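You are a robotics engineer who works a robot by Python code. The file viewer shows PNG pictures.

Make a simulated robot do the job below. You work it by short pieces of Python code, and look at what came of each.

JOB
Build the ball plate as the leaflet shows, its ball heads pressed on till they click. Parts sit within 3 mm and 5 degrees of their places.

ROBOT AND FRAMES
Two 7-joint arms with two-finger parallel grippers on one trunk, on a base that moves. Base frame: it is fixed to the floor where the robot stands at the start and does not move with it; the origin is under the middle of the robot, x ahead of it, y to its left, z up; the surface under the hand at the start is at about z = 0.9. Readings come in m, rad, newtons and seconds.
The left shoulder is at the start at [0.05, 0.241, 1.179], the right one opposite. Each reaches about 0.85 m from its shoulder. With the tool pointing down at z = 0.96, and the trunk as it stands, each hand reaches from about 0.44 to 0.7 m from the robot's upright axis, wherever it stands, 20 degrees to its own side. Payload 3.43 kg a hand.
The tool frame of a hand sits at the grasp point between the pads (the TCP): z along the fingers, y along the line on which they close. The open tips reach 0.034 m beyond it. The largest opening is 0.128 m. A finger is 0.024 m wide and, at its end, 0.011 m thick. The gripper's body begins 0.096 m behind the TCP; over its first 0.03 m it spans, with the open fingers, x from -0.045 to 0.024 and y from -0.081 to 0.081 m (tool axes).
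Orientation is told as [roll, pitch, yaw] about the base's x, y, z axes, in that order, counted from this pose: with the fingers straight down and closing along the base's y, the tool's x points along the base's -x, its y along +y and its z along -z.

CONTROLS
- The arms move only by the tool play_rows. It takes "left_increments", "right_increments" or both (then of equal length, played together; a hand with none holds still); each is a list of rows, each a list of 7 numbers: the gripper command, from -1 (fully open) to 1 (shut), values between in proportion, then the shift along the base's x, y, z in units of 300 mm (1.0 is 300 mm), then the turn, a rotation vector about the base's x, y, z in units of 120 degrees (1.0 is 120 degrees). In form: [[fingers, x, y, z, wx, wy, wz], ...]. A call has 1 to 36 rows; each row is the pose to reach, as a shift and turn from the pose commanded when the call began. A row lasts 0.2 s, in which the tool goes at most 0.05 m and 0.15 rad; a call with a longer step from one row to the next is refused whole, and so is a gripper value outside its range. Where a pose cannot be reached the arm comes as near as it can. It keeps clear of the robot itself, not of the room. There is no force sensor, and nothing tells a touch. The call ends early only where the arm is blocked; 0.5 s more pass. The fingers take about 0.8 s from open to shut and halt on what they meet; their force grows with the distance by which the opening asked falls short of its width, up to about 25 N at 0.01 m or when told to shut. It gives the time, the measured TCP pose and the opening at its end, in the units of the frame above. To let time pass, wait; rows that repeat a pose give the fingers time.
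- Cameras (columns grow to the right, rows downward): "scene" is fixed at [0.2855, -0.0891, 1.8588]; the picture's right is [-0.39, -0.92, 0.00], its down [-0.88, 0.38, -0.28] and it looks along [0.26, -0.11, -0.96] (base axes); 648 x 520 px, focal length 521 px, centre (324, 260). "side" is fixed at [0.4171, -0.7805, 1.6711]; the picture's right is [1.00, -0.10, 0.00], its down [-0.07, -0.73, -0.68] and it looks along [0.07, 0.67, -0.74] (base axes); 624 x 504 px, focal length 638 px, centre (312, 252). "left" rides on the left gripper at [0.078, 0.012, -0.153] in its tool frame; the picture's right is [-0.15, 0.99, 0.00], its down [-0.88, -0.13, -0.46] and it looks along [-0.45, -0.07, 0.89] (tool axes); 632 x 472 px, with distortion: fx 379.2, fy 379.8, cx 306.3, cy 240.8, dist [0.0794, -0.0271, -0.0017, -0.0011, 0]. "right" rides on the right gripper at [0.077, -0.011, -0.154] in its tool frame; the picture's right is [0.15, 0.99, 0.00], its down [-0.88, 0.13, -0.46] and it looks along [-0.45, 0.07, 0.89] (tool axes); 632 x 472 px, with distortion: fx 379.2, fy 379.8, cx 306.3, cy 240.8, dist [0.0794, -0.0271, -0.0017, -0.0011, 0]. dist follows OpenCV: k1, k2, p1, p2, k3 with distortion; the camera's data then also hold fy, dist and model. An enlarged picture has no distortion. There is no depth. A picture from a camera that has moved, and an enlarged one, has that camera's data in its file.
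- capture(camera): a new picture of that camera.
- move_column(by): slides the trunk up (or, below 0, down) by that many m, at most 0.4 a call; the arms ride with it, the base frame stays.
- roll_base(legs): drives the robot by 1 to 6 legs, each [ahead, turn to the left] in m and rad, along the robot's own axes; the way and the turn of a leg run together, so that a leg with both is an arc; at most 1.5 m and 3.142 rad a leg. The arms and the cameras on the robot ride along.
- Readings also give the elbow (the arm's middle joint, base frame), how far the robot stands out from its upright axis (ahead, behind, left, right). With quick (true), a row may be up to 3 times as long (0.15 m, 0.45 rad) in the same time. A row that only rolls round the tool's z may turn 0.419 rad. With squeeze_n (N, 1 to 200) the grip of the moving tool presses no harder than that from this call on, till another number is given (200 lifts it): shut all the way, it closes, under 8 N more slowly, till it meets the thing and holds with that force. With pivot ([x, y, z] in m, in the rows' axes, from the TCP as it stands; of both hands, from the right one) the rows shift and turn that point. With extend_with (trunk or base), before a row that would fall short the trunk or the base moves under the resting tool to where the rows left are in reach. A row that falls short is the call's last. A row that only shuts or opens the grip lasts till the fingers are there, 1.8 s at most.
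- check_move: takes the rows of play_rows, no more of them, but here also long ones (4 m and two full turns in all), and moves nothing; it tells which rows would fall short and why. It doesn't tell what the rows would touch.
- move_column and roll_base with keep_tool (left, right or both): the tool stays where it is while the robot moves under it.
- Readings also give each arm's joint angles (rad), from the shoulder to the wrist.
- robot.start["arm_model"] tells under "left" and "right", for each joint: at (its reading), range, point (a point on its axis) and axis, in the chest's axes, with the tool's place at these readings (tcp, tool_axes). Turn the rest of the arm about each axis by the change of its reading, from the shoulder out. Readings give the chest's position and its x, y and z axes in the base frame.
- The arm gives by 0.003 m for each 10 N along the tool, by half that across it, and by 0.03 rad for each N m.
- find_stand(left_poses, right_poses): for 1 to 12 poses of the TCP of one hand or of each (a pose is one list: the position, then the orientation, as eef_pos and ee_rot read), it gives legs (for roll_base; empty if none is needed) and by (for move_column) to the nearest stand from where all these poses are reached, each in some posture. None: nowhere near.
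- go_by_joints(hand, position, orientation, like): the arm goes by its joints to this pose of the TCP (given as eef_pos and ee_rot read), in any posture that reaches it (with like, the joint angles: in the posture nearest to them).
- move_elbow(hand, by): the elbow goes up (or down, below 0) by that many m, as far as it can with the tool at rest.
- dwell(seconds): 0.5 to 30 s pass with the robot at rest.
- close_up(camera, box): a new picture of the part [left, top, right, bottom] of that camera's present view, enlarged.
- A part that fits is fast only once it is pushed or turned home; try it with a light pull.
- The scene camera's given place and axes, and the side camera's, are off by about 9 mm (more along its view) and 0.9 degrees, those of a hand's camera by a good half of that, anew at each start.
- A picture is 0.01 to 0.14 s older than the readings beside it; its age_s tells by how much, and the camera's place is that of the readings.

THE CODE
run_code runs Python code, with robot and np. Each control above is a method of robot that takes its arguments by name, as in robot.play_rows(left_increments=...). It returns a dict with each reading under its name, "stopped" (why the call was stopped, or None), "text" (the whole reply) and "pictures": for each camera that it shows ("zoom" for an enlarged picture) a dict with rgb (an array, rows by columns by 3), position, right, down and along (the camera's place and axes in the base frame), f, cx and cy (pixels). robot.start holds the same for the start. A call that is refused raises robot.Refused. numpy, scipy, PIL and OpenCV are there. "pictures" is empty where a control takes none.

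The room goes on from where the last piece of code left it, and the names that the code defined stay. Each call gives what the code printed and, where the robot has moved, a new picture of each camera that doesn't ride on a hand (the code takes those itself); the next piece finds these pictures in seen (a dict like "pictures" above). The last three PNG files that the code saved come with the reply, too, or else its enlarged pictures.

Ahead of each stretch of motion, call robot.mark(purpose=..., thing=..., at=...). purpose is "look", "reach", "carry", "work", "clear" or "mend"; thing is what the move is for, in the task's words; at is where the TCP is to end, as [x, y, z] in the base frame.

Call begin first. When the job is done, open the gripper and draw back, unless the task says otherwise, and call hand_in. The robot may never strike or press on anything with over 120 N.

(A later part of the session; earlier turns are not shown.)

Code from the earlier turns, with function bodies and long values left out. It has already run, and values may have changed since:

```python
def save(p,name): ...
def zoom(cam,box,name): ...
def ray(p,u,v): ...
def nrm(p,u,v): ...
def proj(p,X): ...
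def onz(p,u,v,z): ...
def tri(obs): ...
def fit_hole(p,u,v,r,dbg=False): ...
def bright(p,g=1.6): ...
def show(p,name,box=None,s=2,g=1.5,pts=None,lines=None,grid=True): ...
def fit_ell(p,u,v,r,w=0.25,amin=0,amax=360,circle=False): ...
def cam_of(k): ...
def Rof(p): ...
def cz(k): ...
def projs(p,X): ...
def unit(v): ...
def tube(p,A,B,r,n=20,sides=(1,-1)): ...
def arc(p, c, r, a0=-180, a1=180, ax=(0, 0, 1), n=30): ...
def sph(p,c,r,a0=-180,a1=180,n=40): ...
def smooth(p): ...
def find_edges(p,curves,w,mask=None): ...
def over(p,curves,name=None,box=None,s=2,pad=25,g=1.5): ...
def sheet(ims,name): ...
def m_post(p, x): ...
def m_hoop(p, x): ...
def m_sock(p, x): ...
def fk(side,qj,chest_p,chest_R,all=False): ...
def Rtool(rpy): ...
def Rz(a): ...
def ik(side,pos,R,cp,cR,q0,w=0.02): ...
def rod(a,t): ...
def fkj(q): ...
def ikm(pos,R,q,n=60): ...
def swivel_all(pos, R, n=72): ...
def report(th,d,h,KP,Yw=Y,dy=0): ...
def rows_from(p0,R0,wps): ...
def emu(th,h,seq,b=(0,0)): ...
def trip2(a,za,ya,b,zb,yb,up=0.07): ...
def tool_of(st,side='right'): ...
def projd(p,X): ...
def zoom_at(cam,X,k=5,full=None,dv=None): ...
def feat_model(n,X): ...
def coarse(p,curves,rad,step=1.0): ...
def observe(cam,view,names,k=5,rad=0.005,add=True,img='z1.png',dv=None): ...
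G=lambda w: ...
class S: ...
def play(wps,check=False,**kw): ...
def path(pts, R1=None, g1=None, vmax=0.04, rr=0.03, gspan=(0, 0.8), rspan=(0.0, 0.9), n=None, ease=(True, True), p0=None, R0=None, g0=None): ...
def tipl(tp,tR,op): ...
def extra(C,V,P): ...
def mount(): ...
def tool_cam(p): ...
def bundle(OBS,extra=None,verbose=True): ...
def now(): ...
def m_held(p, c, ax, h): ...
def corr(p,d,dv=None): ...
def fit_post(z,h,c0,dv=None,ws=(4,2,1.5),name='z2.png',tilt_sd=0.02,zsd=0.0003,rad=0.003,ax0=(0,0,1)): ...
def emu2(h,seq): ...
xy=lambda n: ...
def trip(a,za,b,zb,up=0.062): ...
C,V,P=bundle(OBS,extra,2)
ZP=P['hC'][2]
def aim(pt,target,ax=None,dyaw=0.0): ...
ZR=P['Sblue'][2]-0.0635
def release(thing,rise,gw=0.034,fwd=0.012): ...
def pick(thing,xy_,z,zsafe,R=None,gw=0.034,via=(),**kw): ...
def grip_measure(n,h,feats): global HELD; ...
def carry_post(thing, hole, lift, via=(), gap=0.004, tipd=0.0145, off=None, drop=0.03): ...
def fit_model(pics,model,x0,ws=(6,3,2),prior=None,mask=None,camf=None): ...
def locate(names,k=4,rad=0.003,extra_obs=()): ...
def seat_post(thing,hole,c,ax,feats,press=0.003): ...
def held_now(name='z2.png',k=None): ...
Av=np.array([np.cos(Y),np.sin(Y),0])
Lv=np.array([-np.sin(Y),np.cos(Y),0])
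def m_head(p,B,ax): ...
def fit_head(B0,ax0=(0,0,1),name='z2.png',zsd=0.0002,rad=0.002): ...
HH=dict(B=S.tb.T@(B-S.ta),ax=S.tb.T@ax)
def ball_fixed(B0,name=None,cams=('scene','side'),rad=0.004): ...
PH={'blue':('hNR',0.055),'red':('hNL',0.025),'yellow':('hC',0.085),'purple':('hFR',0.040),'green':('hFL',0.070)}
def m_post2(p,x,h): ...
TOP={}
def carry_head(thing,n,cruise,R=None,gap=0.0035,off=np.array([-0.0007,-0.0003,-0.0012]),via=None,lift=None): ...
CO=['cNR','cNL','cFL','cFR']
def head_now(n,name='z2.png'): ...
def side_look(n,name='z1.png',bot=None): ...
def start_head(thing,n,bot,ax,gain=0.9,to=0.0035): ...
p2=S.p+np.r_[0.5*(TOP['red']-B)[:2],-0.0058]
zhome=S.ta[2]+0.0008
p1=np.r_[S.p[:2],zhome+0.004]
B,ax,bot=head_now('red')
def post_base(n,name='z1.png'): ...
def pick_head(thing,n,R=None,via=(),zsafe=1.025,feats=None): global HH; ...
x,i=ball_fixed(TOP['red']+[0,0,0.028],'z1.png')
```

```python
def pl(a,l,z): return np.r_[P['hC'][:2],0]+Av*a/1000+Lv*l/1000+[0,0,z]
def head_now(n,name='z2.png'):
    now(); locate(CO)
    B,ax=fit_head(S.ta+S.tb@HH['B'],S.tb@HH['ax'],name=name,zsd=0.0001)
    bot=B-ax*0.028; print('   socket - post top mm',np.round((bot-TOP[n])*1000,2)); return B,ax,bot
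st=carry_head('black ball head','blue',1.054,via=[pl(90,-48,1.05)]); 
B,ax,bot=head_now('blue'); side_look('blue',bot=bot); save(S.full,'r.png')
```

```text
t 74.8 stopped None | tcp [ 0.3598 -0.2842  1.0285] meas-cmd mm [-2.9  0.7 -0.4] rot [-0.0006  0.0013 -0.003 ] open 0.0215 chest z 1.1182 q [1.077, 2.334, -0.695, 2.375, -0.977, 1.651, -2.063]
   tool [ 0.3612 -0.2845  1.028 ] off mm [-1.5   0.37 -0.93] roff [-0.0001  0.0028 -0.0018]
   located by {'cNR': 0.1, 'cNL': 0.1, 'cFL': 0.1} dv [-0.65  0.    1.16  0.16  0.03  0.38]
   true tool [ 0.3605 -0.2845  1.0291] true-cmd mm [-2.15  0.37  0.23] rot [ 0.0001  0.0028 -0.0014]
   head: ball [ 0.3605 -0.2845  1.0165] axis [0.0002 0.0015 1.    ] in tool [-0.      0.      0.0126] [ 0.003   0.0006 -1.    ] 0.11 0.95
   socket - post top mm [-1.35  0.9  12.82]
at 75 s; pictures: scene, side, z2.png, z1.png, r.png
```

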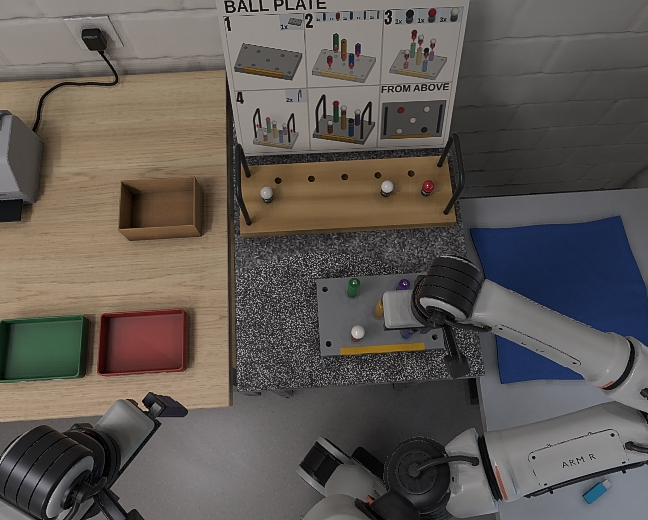

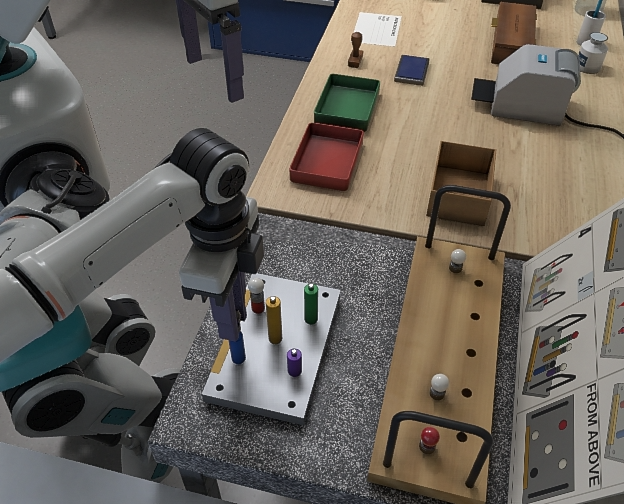

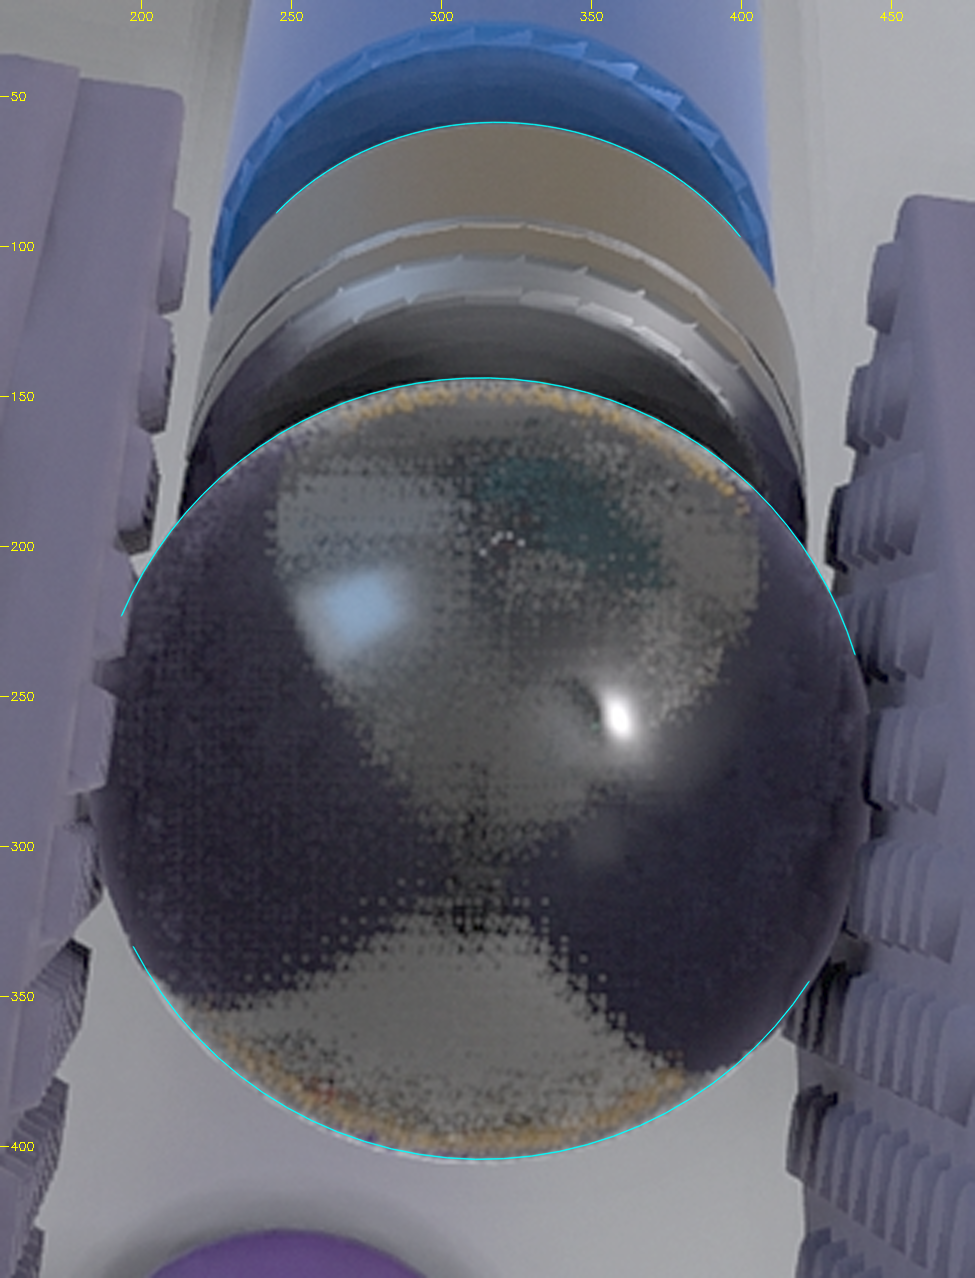

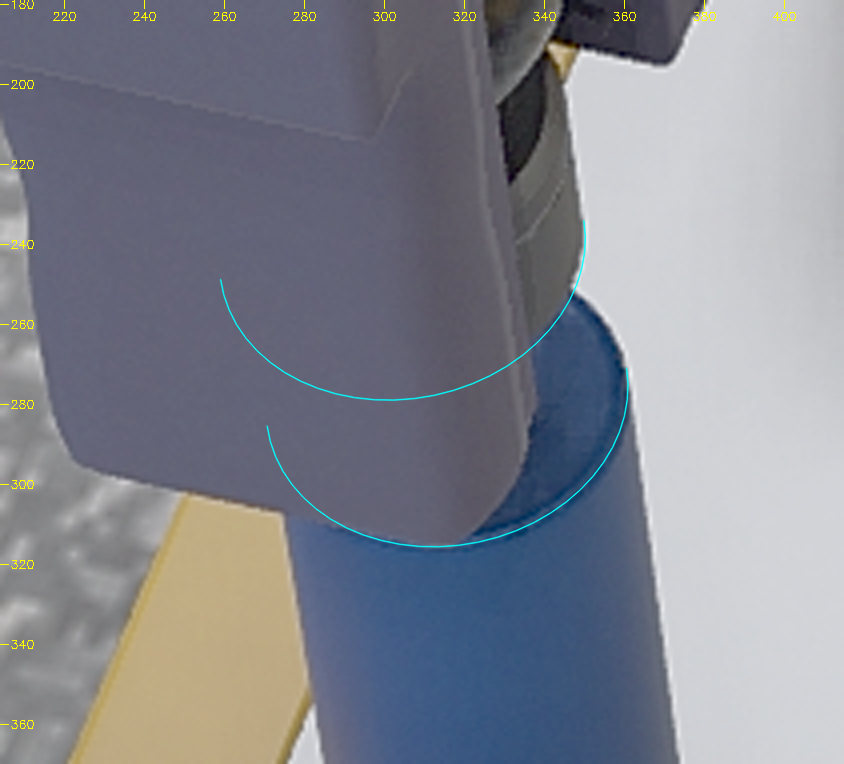

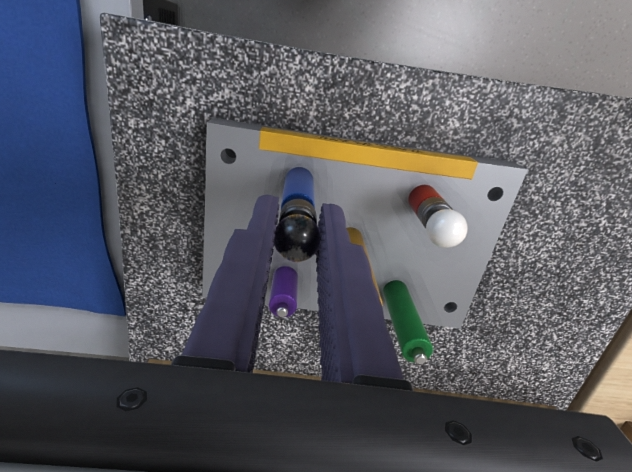

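```python
st=start_head('black ball head','blue',bot,None,gain=0.75,to=0.003)
B,ax,bot=head_now('blue'); side_look('blue',bot=bot)
```

```text
t 75.7 stopped None | tcp [ 0.3618 -0.2862  1.0215] meas-cmd mm [-1.9 -0.6  2.4] rot [-0.0006  0.0013 -0.003 ] open 0.0215 chest z 1.1183 q [1.077, 2.33, -0.726, 2.382, -1.002, 1.632, -2.065]
   tool [ 0.3627 -0.2837  1.022 ] off mm [-0.95  1.9   2.88] roff [-0.0003  0.003  -0.0019]
   located by {'cNR': 0.0, 'cNL': 0.1, 'cFL': 0.1} dv [-0.3  -1.77 -0.19 -0.53 -0.12  0.19]
   true tool [ 0.3624 -0.2854  1.0218] true-cmd mm [-1.25  0.14  2.69] rot [-0.0008  0.0029 -0.0017]
   head: ball [ 0.3625 -0.2854  1.0091] axis [0.0021 0.002  1.    ] in tool [-0.      0.      0.0126] [ 0.0011  0.0009 -1.    ] 0.2 0.95
   socket - post top mm [ 0.52 -0.03  5.44]
at 76 s; pictures: scene, side, z2.png, z1.png
```

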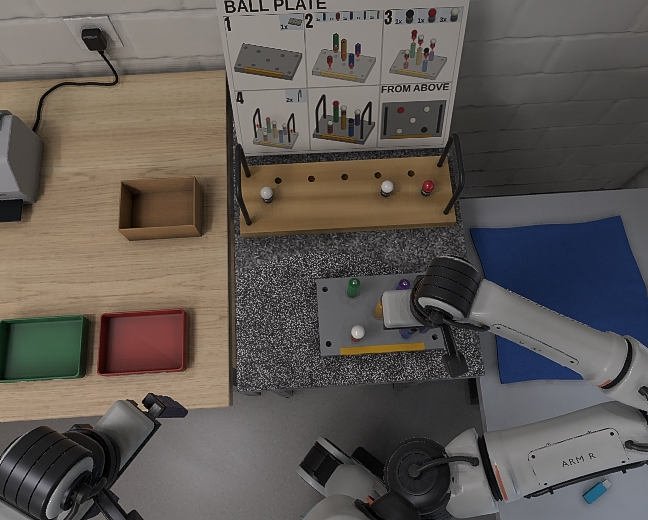

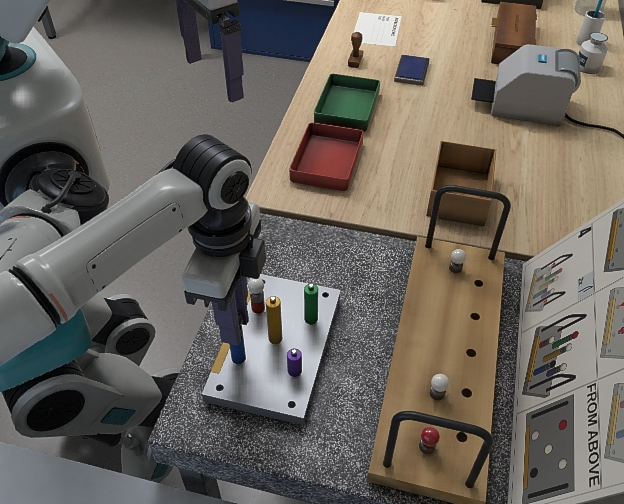

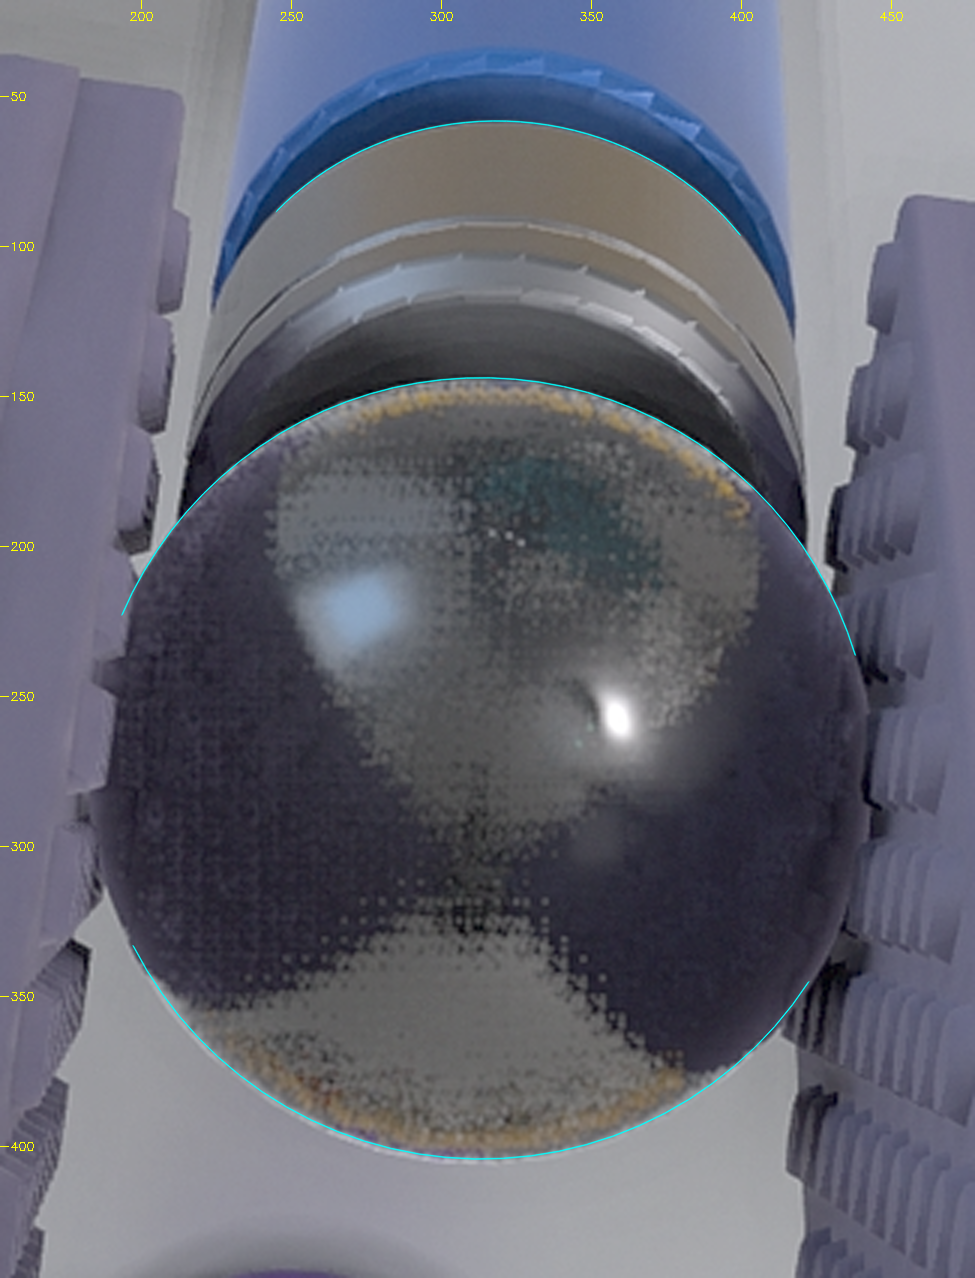

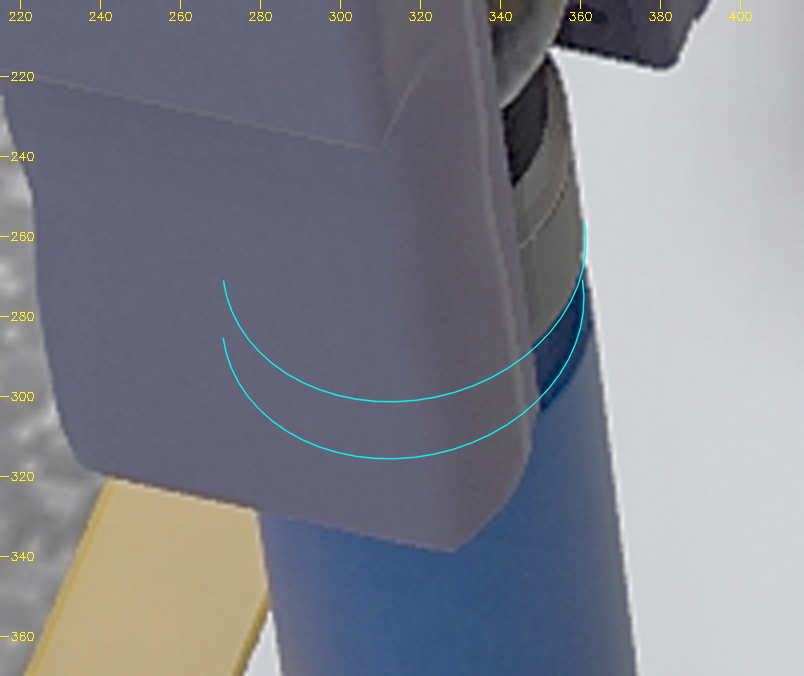

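```python
def press_head(thing,n,B,over_=0.008):
    zh=TOP[n][2]+0.028+HH['B'][2]
    p2=np.r_[S.p[:2]+0.4*(TOP[n]-B)[:2],zh-over_]
    robot.mark(purpose='work',thing=thing,at=[*p2[:2],zh])
    st=play(path([p2],n=5)); r=head_now(n); side_look(n,bot=r[2]); return r
B,ax,bot=press_head('black ball head','blue',B)
```

```text
t 77.0 stopped None | tcp [ 0.3625 -0.2844  1.0153] meas-cmd mm [-0.9  1.2  7.1] rot [-0.0016 -0.0016 -0.002 ] open 0.0215 chest z 1.1185 q [1.082, 2.332, -0.754, 2.396, -1.023, 1.613, -2.065]
   tool [ 0.363  -0.2844  1.015 ] off mm [-0.49  1.15  6.82] roff [ 0.0001 -0.0004 -0.0021]
   located by {'cNR': 0.0, 'cNL': 0.0, 'cFL': 0.1} dv [-0.57 -0.99 -0.15 -0.22  0.24 -0.69]
   true tool [ 0.3624 -0.2854  1.0149] true-cmd mm [-1.06  0.16  6.66] rot [-0.0001 -0.0002 -0.0028]
   head: ball [ 0.3628 -0.2855  1.0025] axis [0.0087 0.0004 1.    ] in tool [-0.0004  0.0001  0.0123] [-0.0083  0.0032 -1.    ] 0.34 0.83
   socket - post top mm [ 0.69 -0.08 -1.15]
at 77 s; pictures: scene, side, z2.png, z1.png
```

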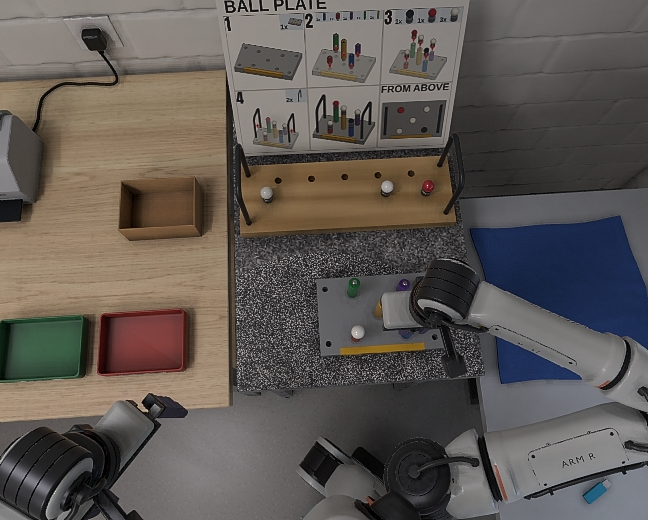

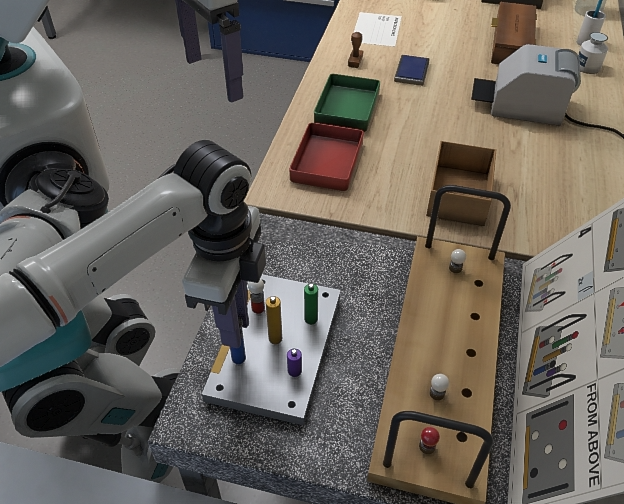

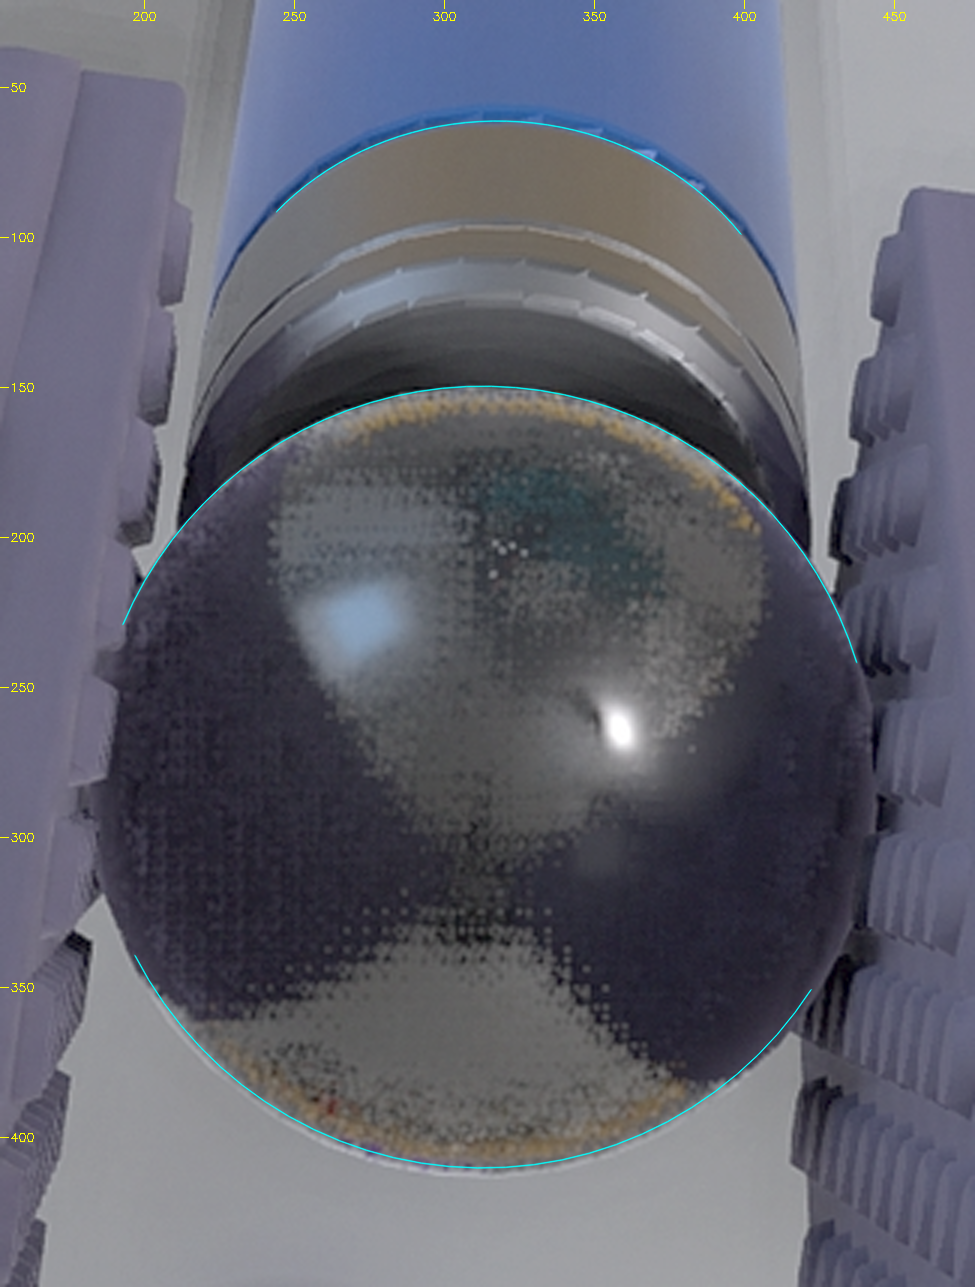

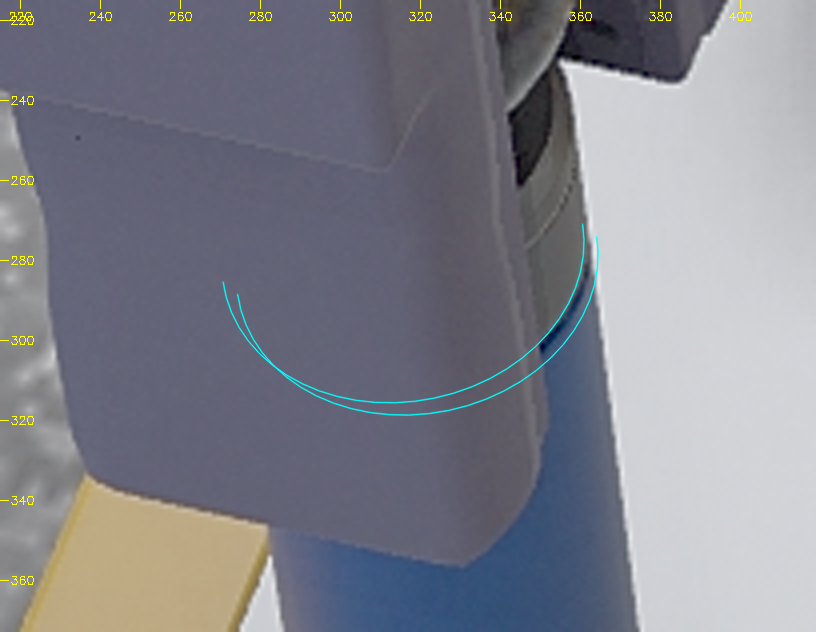

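```python
def pull_head(thing,n):
    S.zhome=S.ta[2]+0.0008
    p1=np.r_[S.p[:2],S.zhome+0.0035]
    robot.mark(purpose='work',thing=thing,at=p1.tolist())
    st=play(path([p1],n=3)); r=head_now(n); post_base(n); return r
B,ax,bot=pull_head('black ball head','blue')
```

```text
t 77.9 stopped None | tcp [ 0.3633 -0.2855  1.0194] meas-cmd mm [-0.1  0.1  0.2] rot [ 0.0016  0.0016 -0.001 ] open 0.0217 chest z 1.1199 q [1.08, 2.328, -0.735, 2.388, -1.009, 1.627, -2.065]
   tool [ 0.3625 -0.2857  1.0187] off mm [-0.98 -0.12 -0.46] roff [0.0005 0.001  0.0001]
   located by {'cNR': 0.1, 'cNL': 0.4, 'cFL': 0.4} dv [ 0.2   0.07  0.2   0.19  0.93 -0.84]
   true tool [ 0.3627 -0.2856  1.0189] true-cmd mm [-0.78 -0.04 -0.26] rot [ 0.0007  0.0019 -0.0008]
   head: ball [ 0.3631 -0.2857  1.0066] axis [ 0.0101 -0.0005  0.9999] in tool [-0.0004  0.0001  0.0123] [-0.0077  0.0029 -1.    ] 0.3 0.87
   socket - post top mm [ 0.91 -0.25  2.87]
at 78 s; pictures: scene, side, z2.png, z1.png
```

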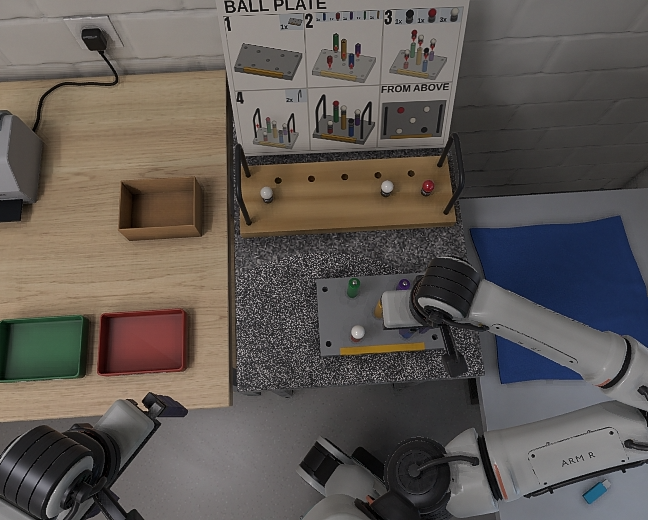

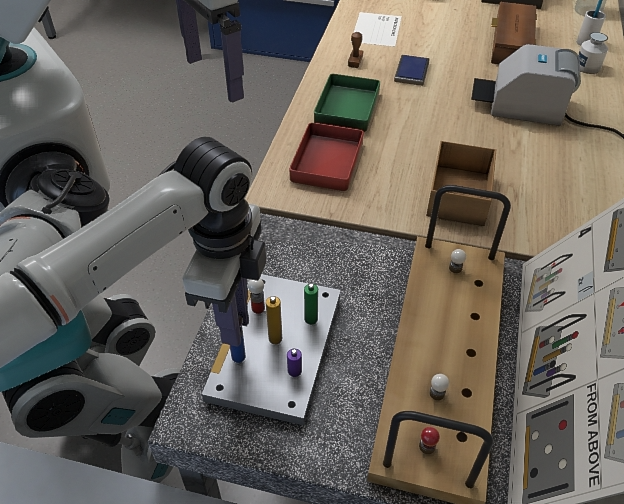

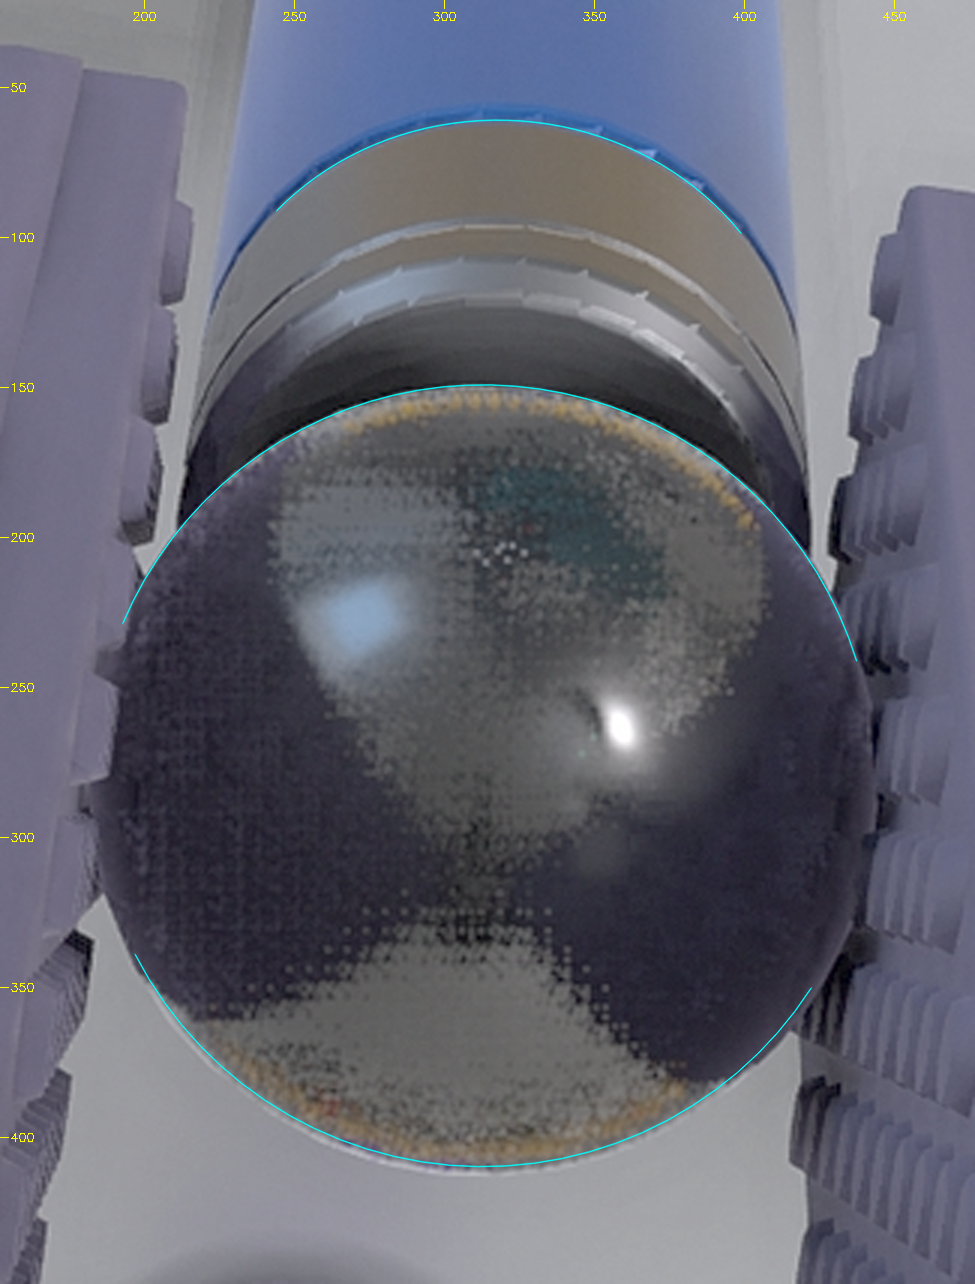

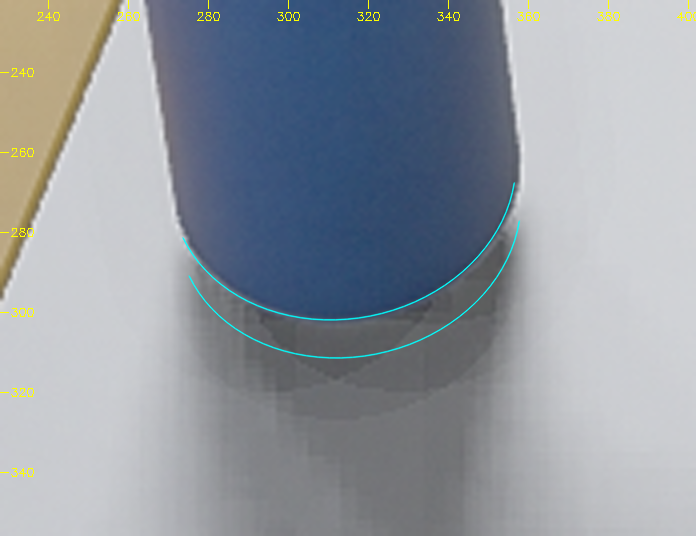

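```python
def set_down(thing):
    robot.mark(purpose='work',thing=thing,at=[*S.p[:2],S.zhome-0.001])
    return play(path([np.r_[S.p[:2],S.zhome-0.0025]],n=2))
set_down('black ball head')
st=release('black ball head',0.048,gw=0.035,fwd=0.015)
st=pick_head('white ball head','w3',via=[pl(60,-43,1.06)],feats=['Brd','Bw1'])
for n in ('red','blue'):
    x,i=ball_fixed(TOP[n]+[0,0,0.028],'z1.png' if n=='blue' else 'z3.png'); print('head on',n,(x-TOP[n])*1000,i['med'],i['inl'])
    if i['inl']>0.7: P['B'+n]=x
```

```text
t 78.6 stopped None | tcp [ 0.3621 -0.2851  1.0149] meas-cmd mm [-1.3  0.5  1.7] rot [ 0.0016  0.0016 -0.001 ] open 0.0217 chest z 1.1202 q [1.084, 2.33, -0.754, 2.395, -1.021, 1.614, -2.065]
t 80.1 stopped None | tcp [ 0.3763 -0.2907  1.0614] meas-cmd mm [-1.3 -0.1  0.2] rot [ 0.0023  0.0034 -0.    ] open 0.0354 chest z 1.12 q [1.025, 2.286, -0.585, 2.251, -0.942, 1.744, -2.082]
t 83.3 stopped None | tcp [ 0.6246 -0.3665  0.9646] meas-cmd mm [ 0.4  0.5 -0.8] rot [ 0.0019  0.0025 -0.002 ] open 0.0215 chest z 1.1177 q [-0.012, 1.796, -0.003, 1.34, -1.347, 1.607, -2.505]
   tool [ 0.6245 -0.3682  0.965 ] off mm [ 0.24 -1.25 -0.35] roff [-0.0007  0.002  -0.0018]
   located by {'Brd': 0.0} dv [ 0.62  0.1   0.11 -0.03 -0.01  0.14]
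   true tool [ 0.6251 -0.3681  0.9651] true-cmd mm [ 0.85 -1.15 -0.24] rot [-0.0007  0.002  -0.0016]
   head: ball [ 0.6238 -0.3677  0.953 ] axis [-0.0032 -0.0091  1.    ] in tool [0.0014 0.     0.0122] [ 0.0016 -0.011  -0.9999] 0.21 0.91
   moved [-0.4641 -0.983   0.173 ]
head on red [-0.1095 -0.3695 28.3259] 0.1832549909171885 0.9387755102040817
head on blue [-1.1341  1.4981 34.8234] 0.34584408200636796 0.6615384615384615
at 83 s; pictures: scene, side, z2.png, z3.png, z1.png
```

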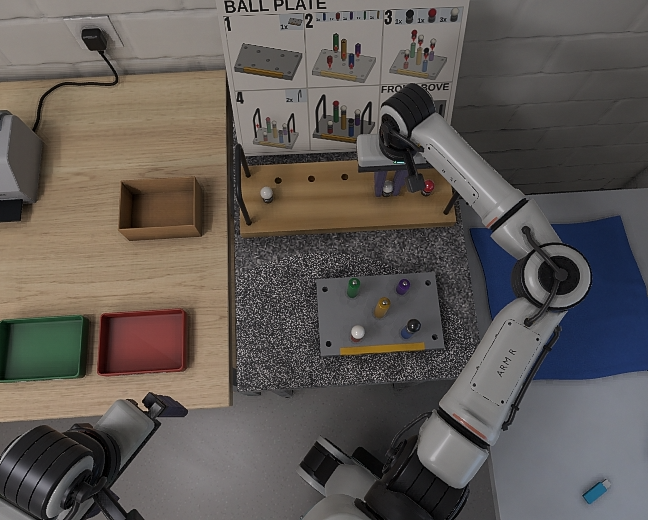

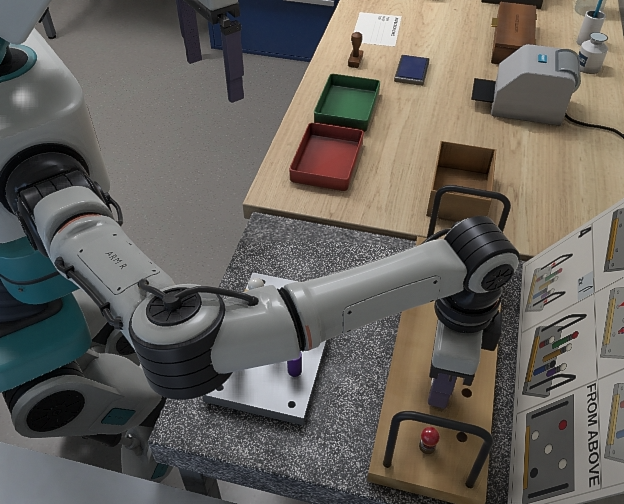

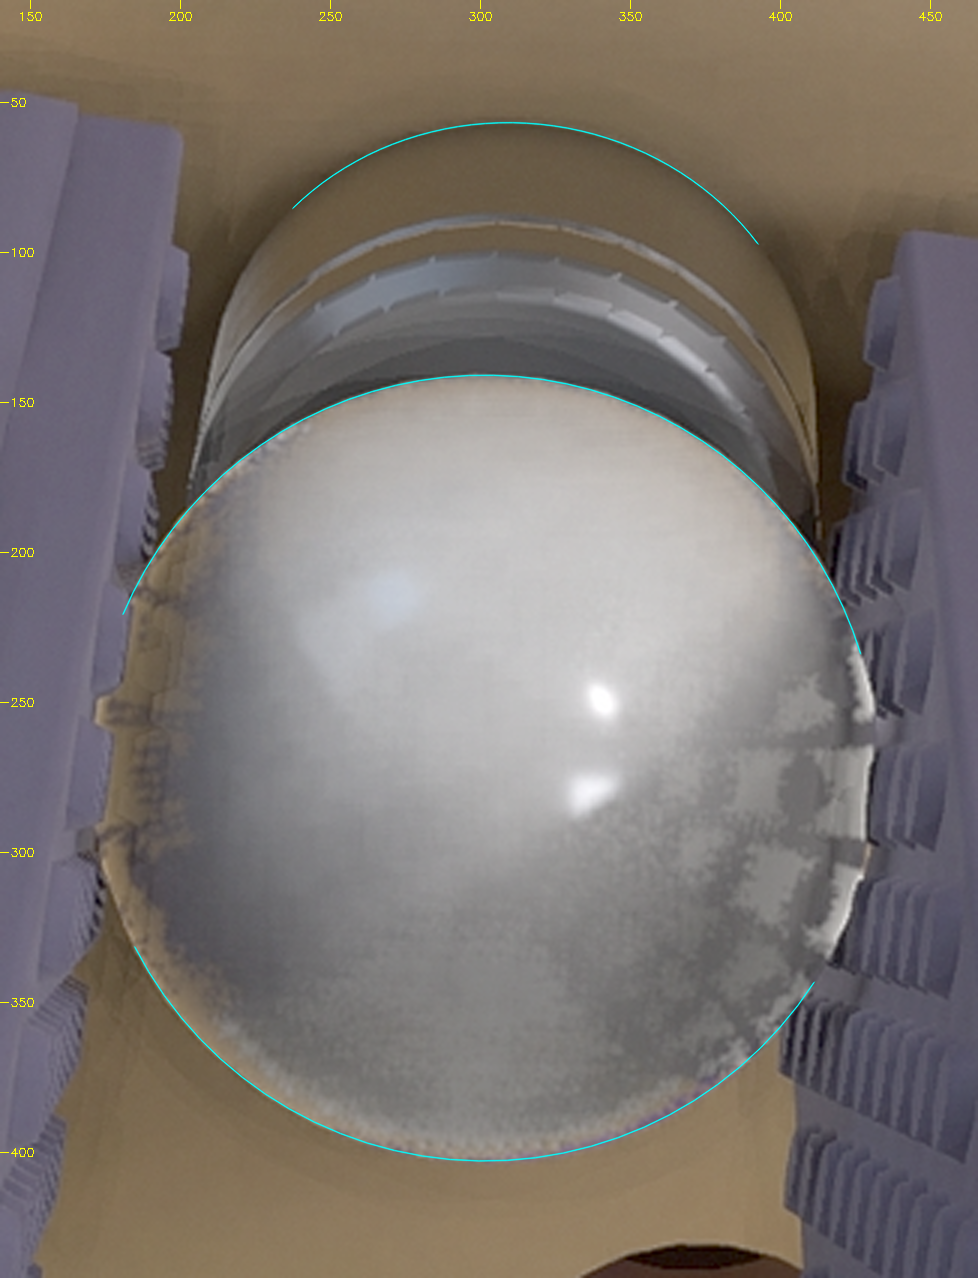

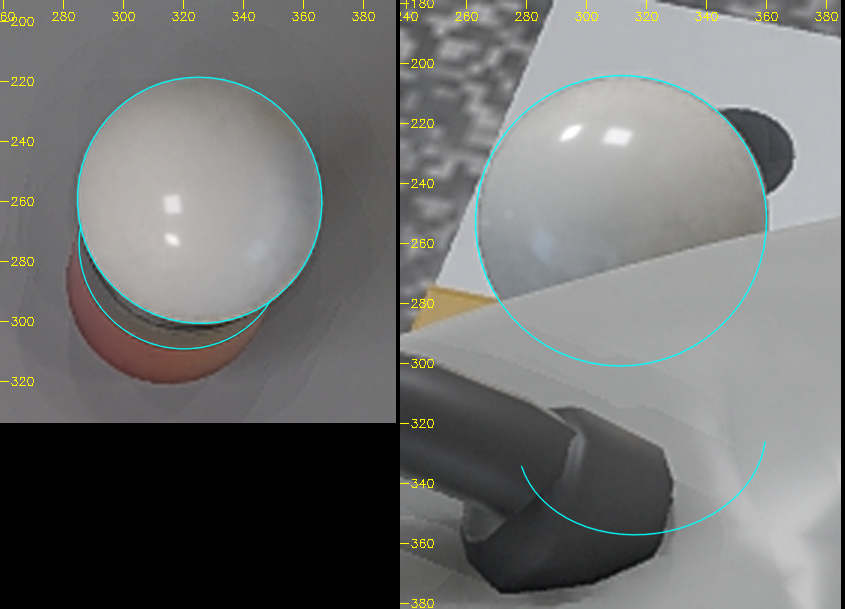

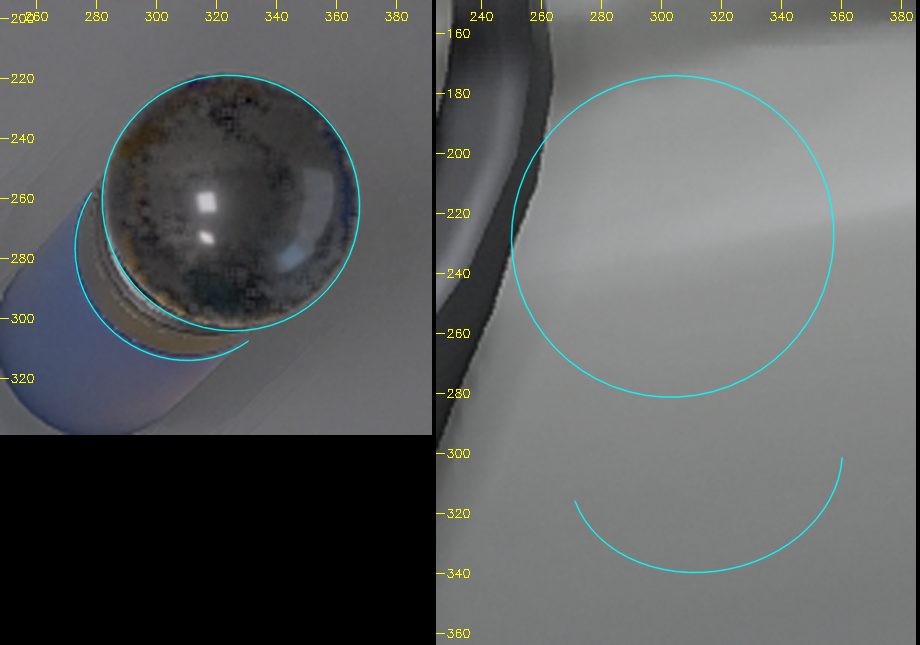

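```python
st=carry_head('white ball head','purple',1.035,off=np.array([-0.0011,0.0,-0.0008]))
CO=['cNR','cNL','cFL','cFR','Bred']
B,ax,bot=head_now('purple'); side_look('purple',bot=bot); save(S.full,'r.png')
```

```text
t 85.4 stopped None | tcp [ 0.4381 -0.3135  1.0136] meas-cmd mm [-2.5 -0.4  0.4] rot [ 0.0019  0.0025 -0.002 ] open 0.0215 chest z 1.1172 q [0.859, 2.225, -0.724, 2.121, -1.096, 1.555, -2.21]
   tool [ 0.4397 -0.3141  1.0133] off mm [-0.84 -0.98  0.13] roff [ 0.001   0.0017 -0.0017]
   located by {'cNR': 1.4, 'cNL': 0.5, 'cFL': 1.5, 'cFR': 0.5, 'Bred': 1.0} dv [-0.04 -0.65 -0.08 -1.35  0.1   0.41]
   true tool [ 0.4397 -0.3147  1.0133] true-cmd mm [-0.89 -1.64  0.06] rot [-0.0004  0.0018 -0.0013]
   head: ball [ 0.4384 -0.3143  1.0012] axis [-0.0036 -0.0093  1.    ] in tool [0.0014 0.     0.0121] [ 0.0019 -0.0109 -0.9999] 0.11 0.99
   socket - post top mm [ 0.15 -1.65 12.51]
at 85 s; pictures: scene, side, z2.png, z1.png, r.png
```

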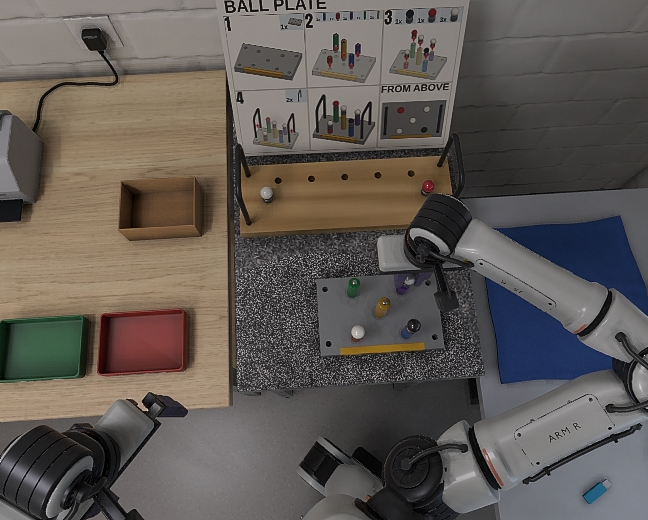

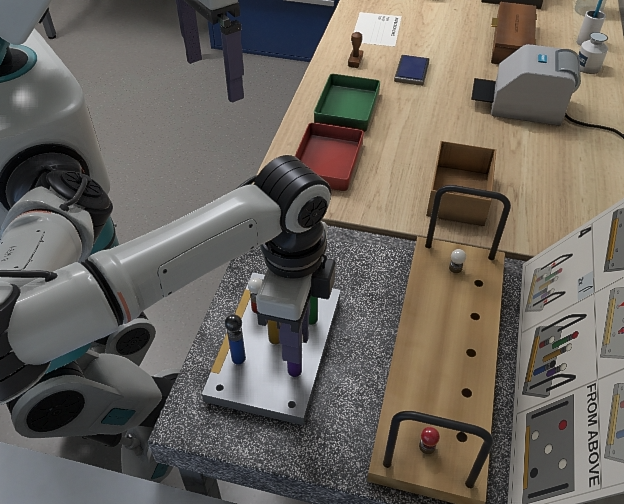

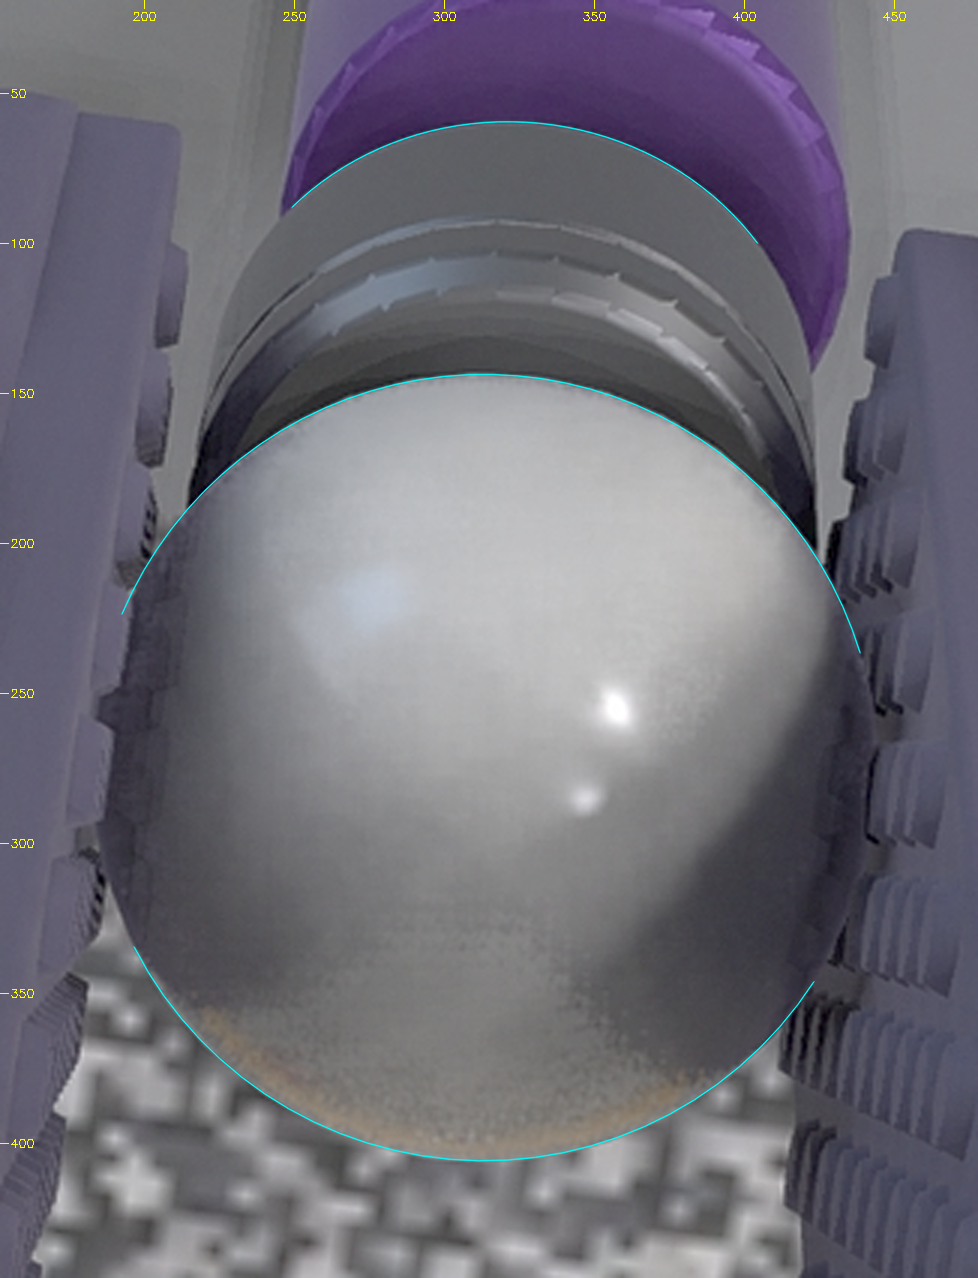

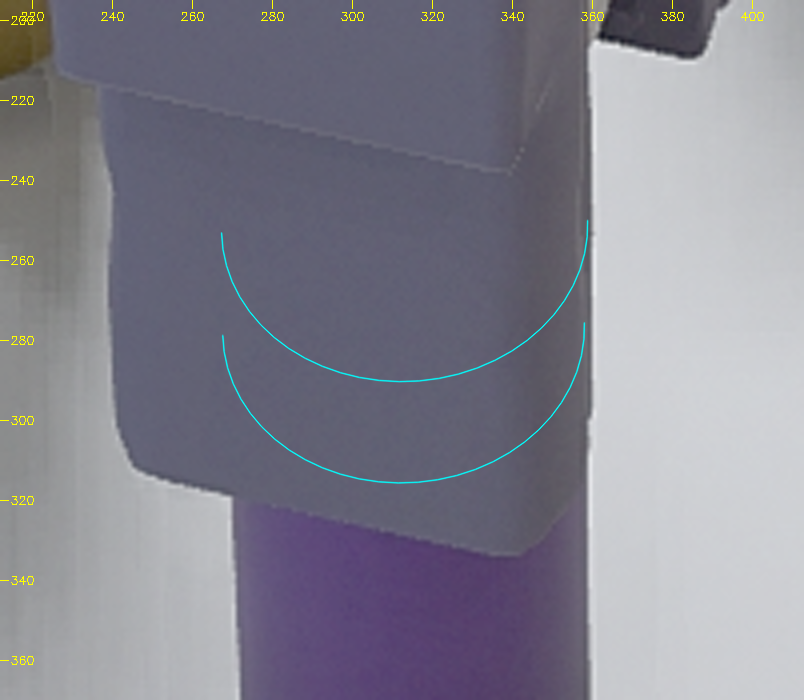

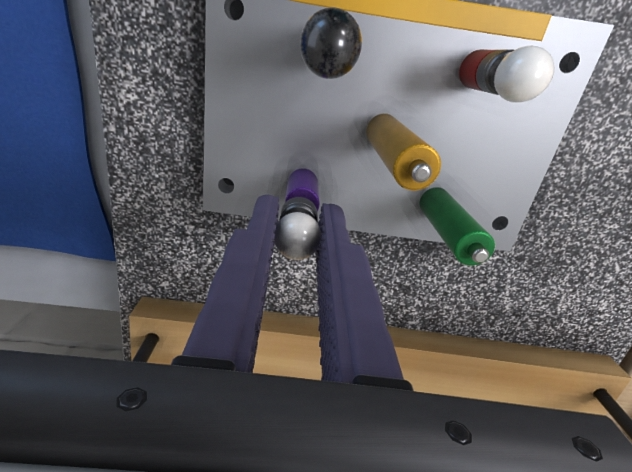

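```python
CO=['cNR','cNL','cFL','cFR']
st=start_head('white ball head','purple',bot,None,gain=0.8,to=0.003)
B,ax,bot=head_now('purple','z3.png')
e=bot-TOP['purple']
if e[2]<0.0064 and np.linalg.norm(e[:2])<0.0012 and np.hypot(*ax[:2])<0.04:
    B,ax,bot=press_head('white ball head','purple',B)
```

```text
t 86.3 stopped None | tcp [ 0.4404 -0.3126  1.0078] meas-cmd mm [-0.1 -0.8  4.1] rot [-0.0006  0.0013 -0.004 ] open 0.0215 chest z 1.1174 q [0.857, 2.22, -0.738, 2.135, -1.108, 1.536, -2.196]
   tool [ 0.4397 -0.3133  1.0063] off mm [-0.73 -1.55  2.59] roff [-0.0019  0.0003 -0.0031]
   located by {'cNR': 0.4, 'cNL': 0.5, 'cFL': 0.4, 'cFR': 0.2} dv [0.03 0.97 0.38 1.31 0.76 0.25]
   true tool [ 0.4398 -0.3124  1.0067] true-cmd mm [-0.69 -0.58  2.97] rot [-0.0006  0.001  -0.0028]
   head: ball [ 0.4385 -0.3119  0.9946] axis [-0.0041 -0.0087  1.    ] in tool [0.0014 0.     0.0121] [ 0.0017 -0.0104 -0.9999] 0.11 0.99
   socket - post top mm [0.24 0.7  5.87]
t 87.6 stopped None | tcp [ 0.4395 -0.3122  0.9996] meas-cmd mm [-0.9 -0.2  6.7] rot [-0.0007 -0.005  -0.005 ] open 0.0215 chest z 1.118 q [0.86, 2.22, -0.766, 2.145, -1.124, 1.511, -2.196]
   tool [ 0.4405 -0.3128  1.0006] off mm [ 0.08 -0.79  7.7 ] roff [-0.0012 -0.0027 -0.0036]
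   located by {'cNR': 0.4, 'cNL': 0.2, 'cFL': 0.2, 'cFR': 0.3} dv [-0.65  0.2  -1.2   0.98  0.4   0.1 ]
   true tool [ 0.4398 -0.3126  0.9994] true-cmd mm [-0.58 -0.59  6.5 ] rot [-0.0002 -0.0023 -0.0035]
   head: ball [ 0.4392 -0.3123  0.9873] axis [0.0086 0.003  1.    ] in tool [0.0007 0.0001 0.0121] [-0.0093  0.0063 -0.9999] 0.26 0.91
   socket - post top mm [ 0.67  0.   -1.38]
at 88 s; pictures: scene, side, z3.png, z2.png, z1.png
```

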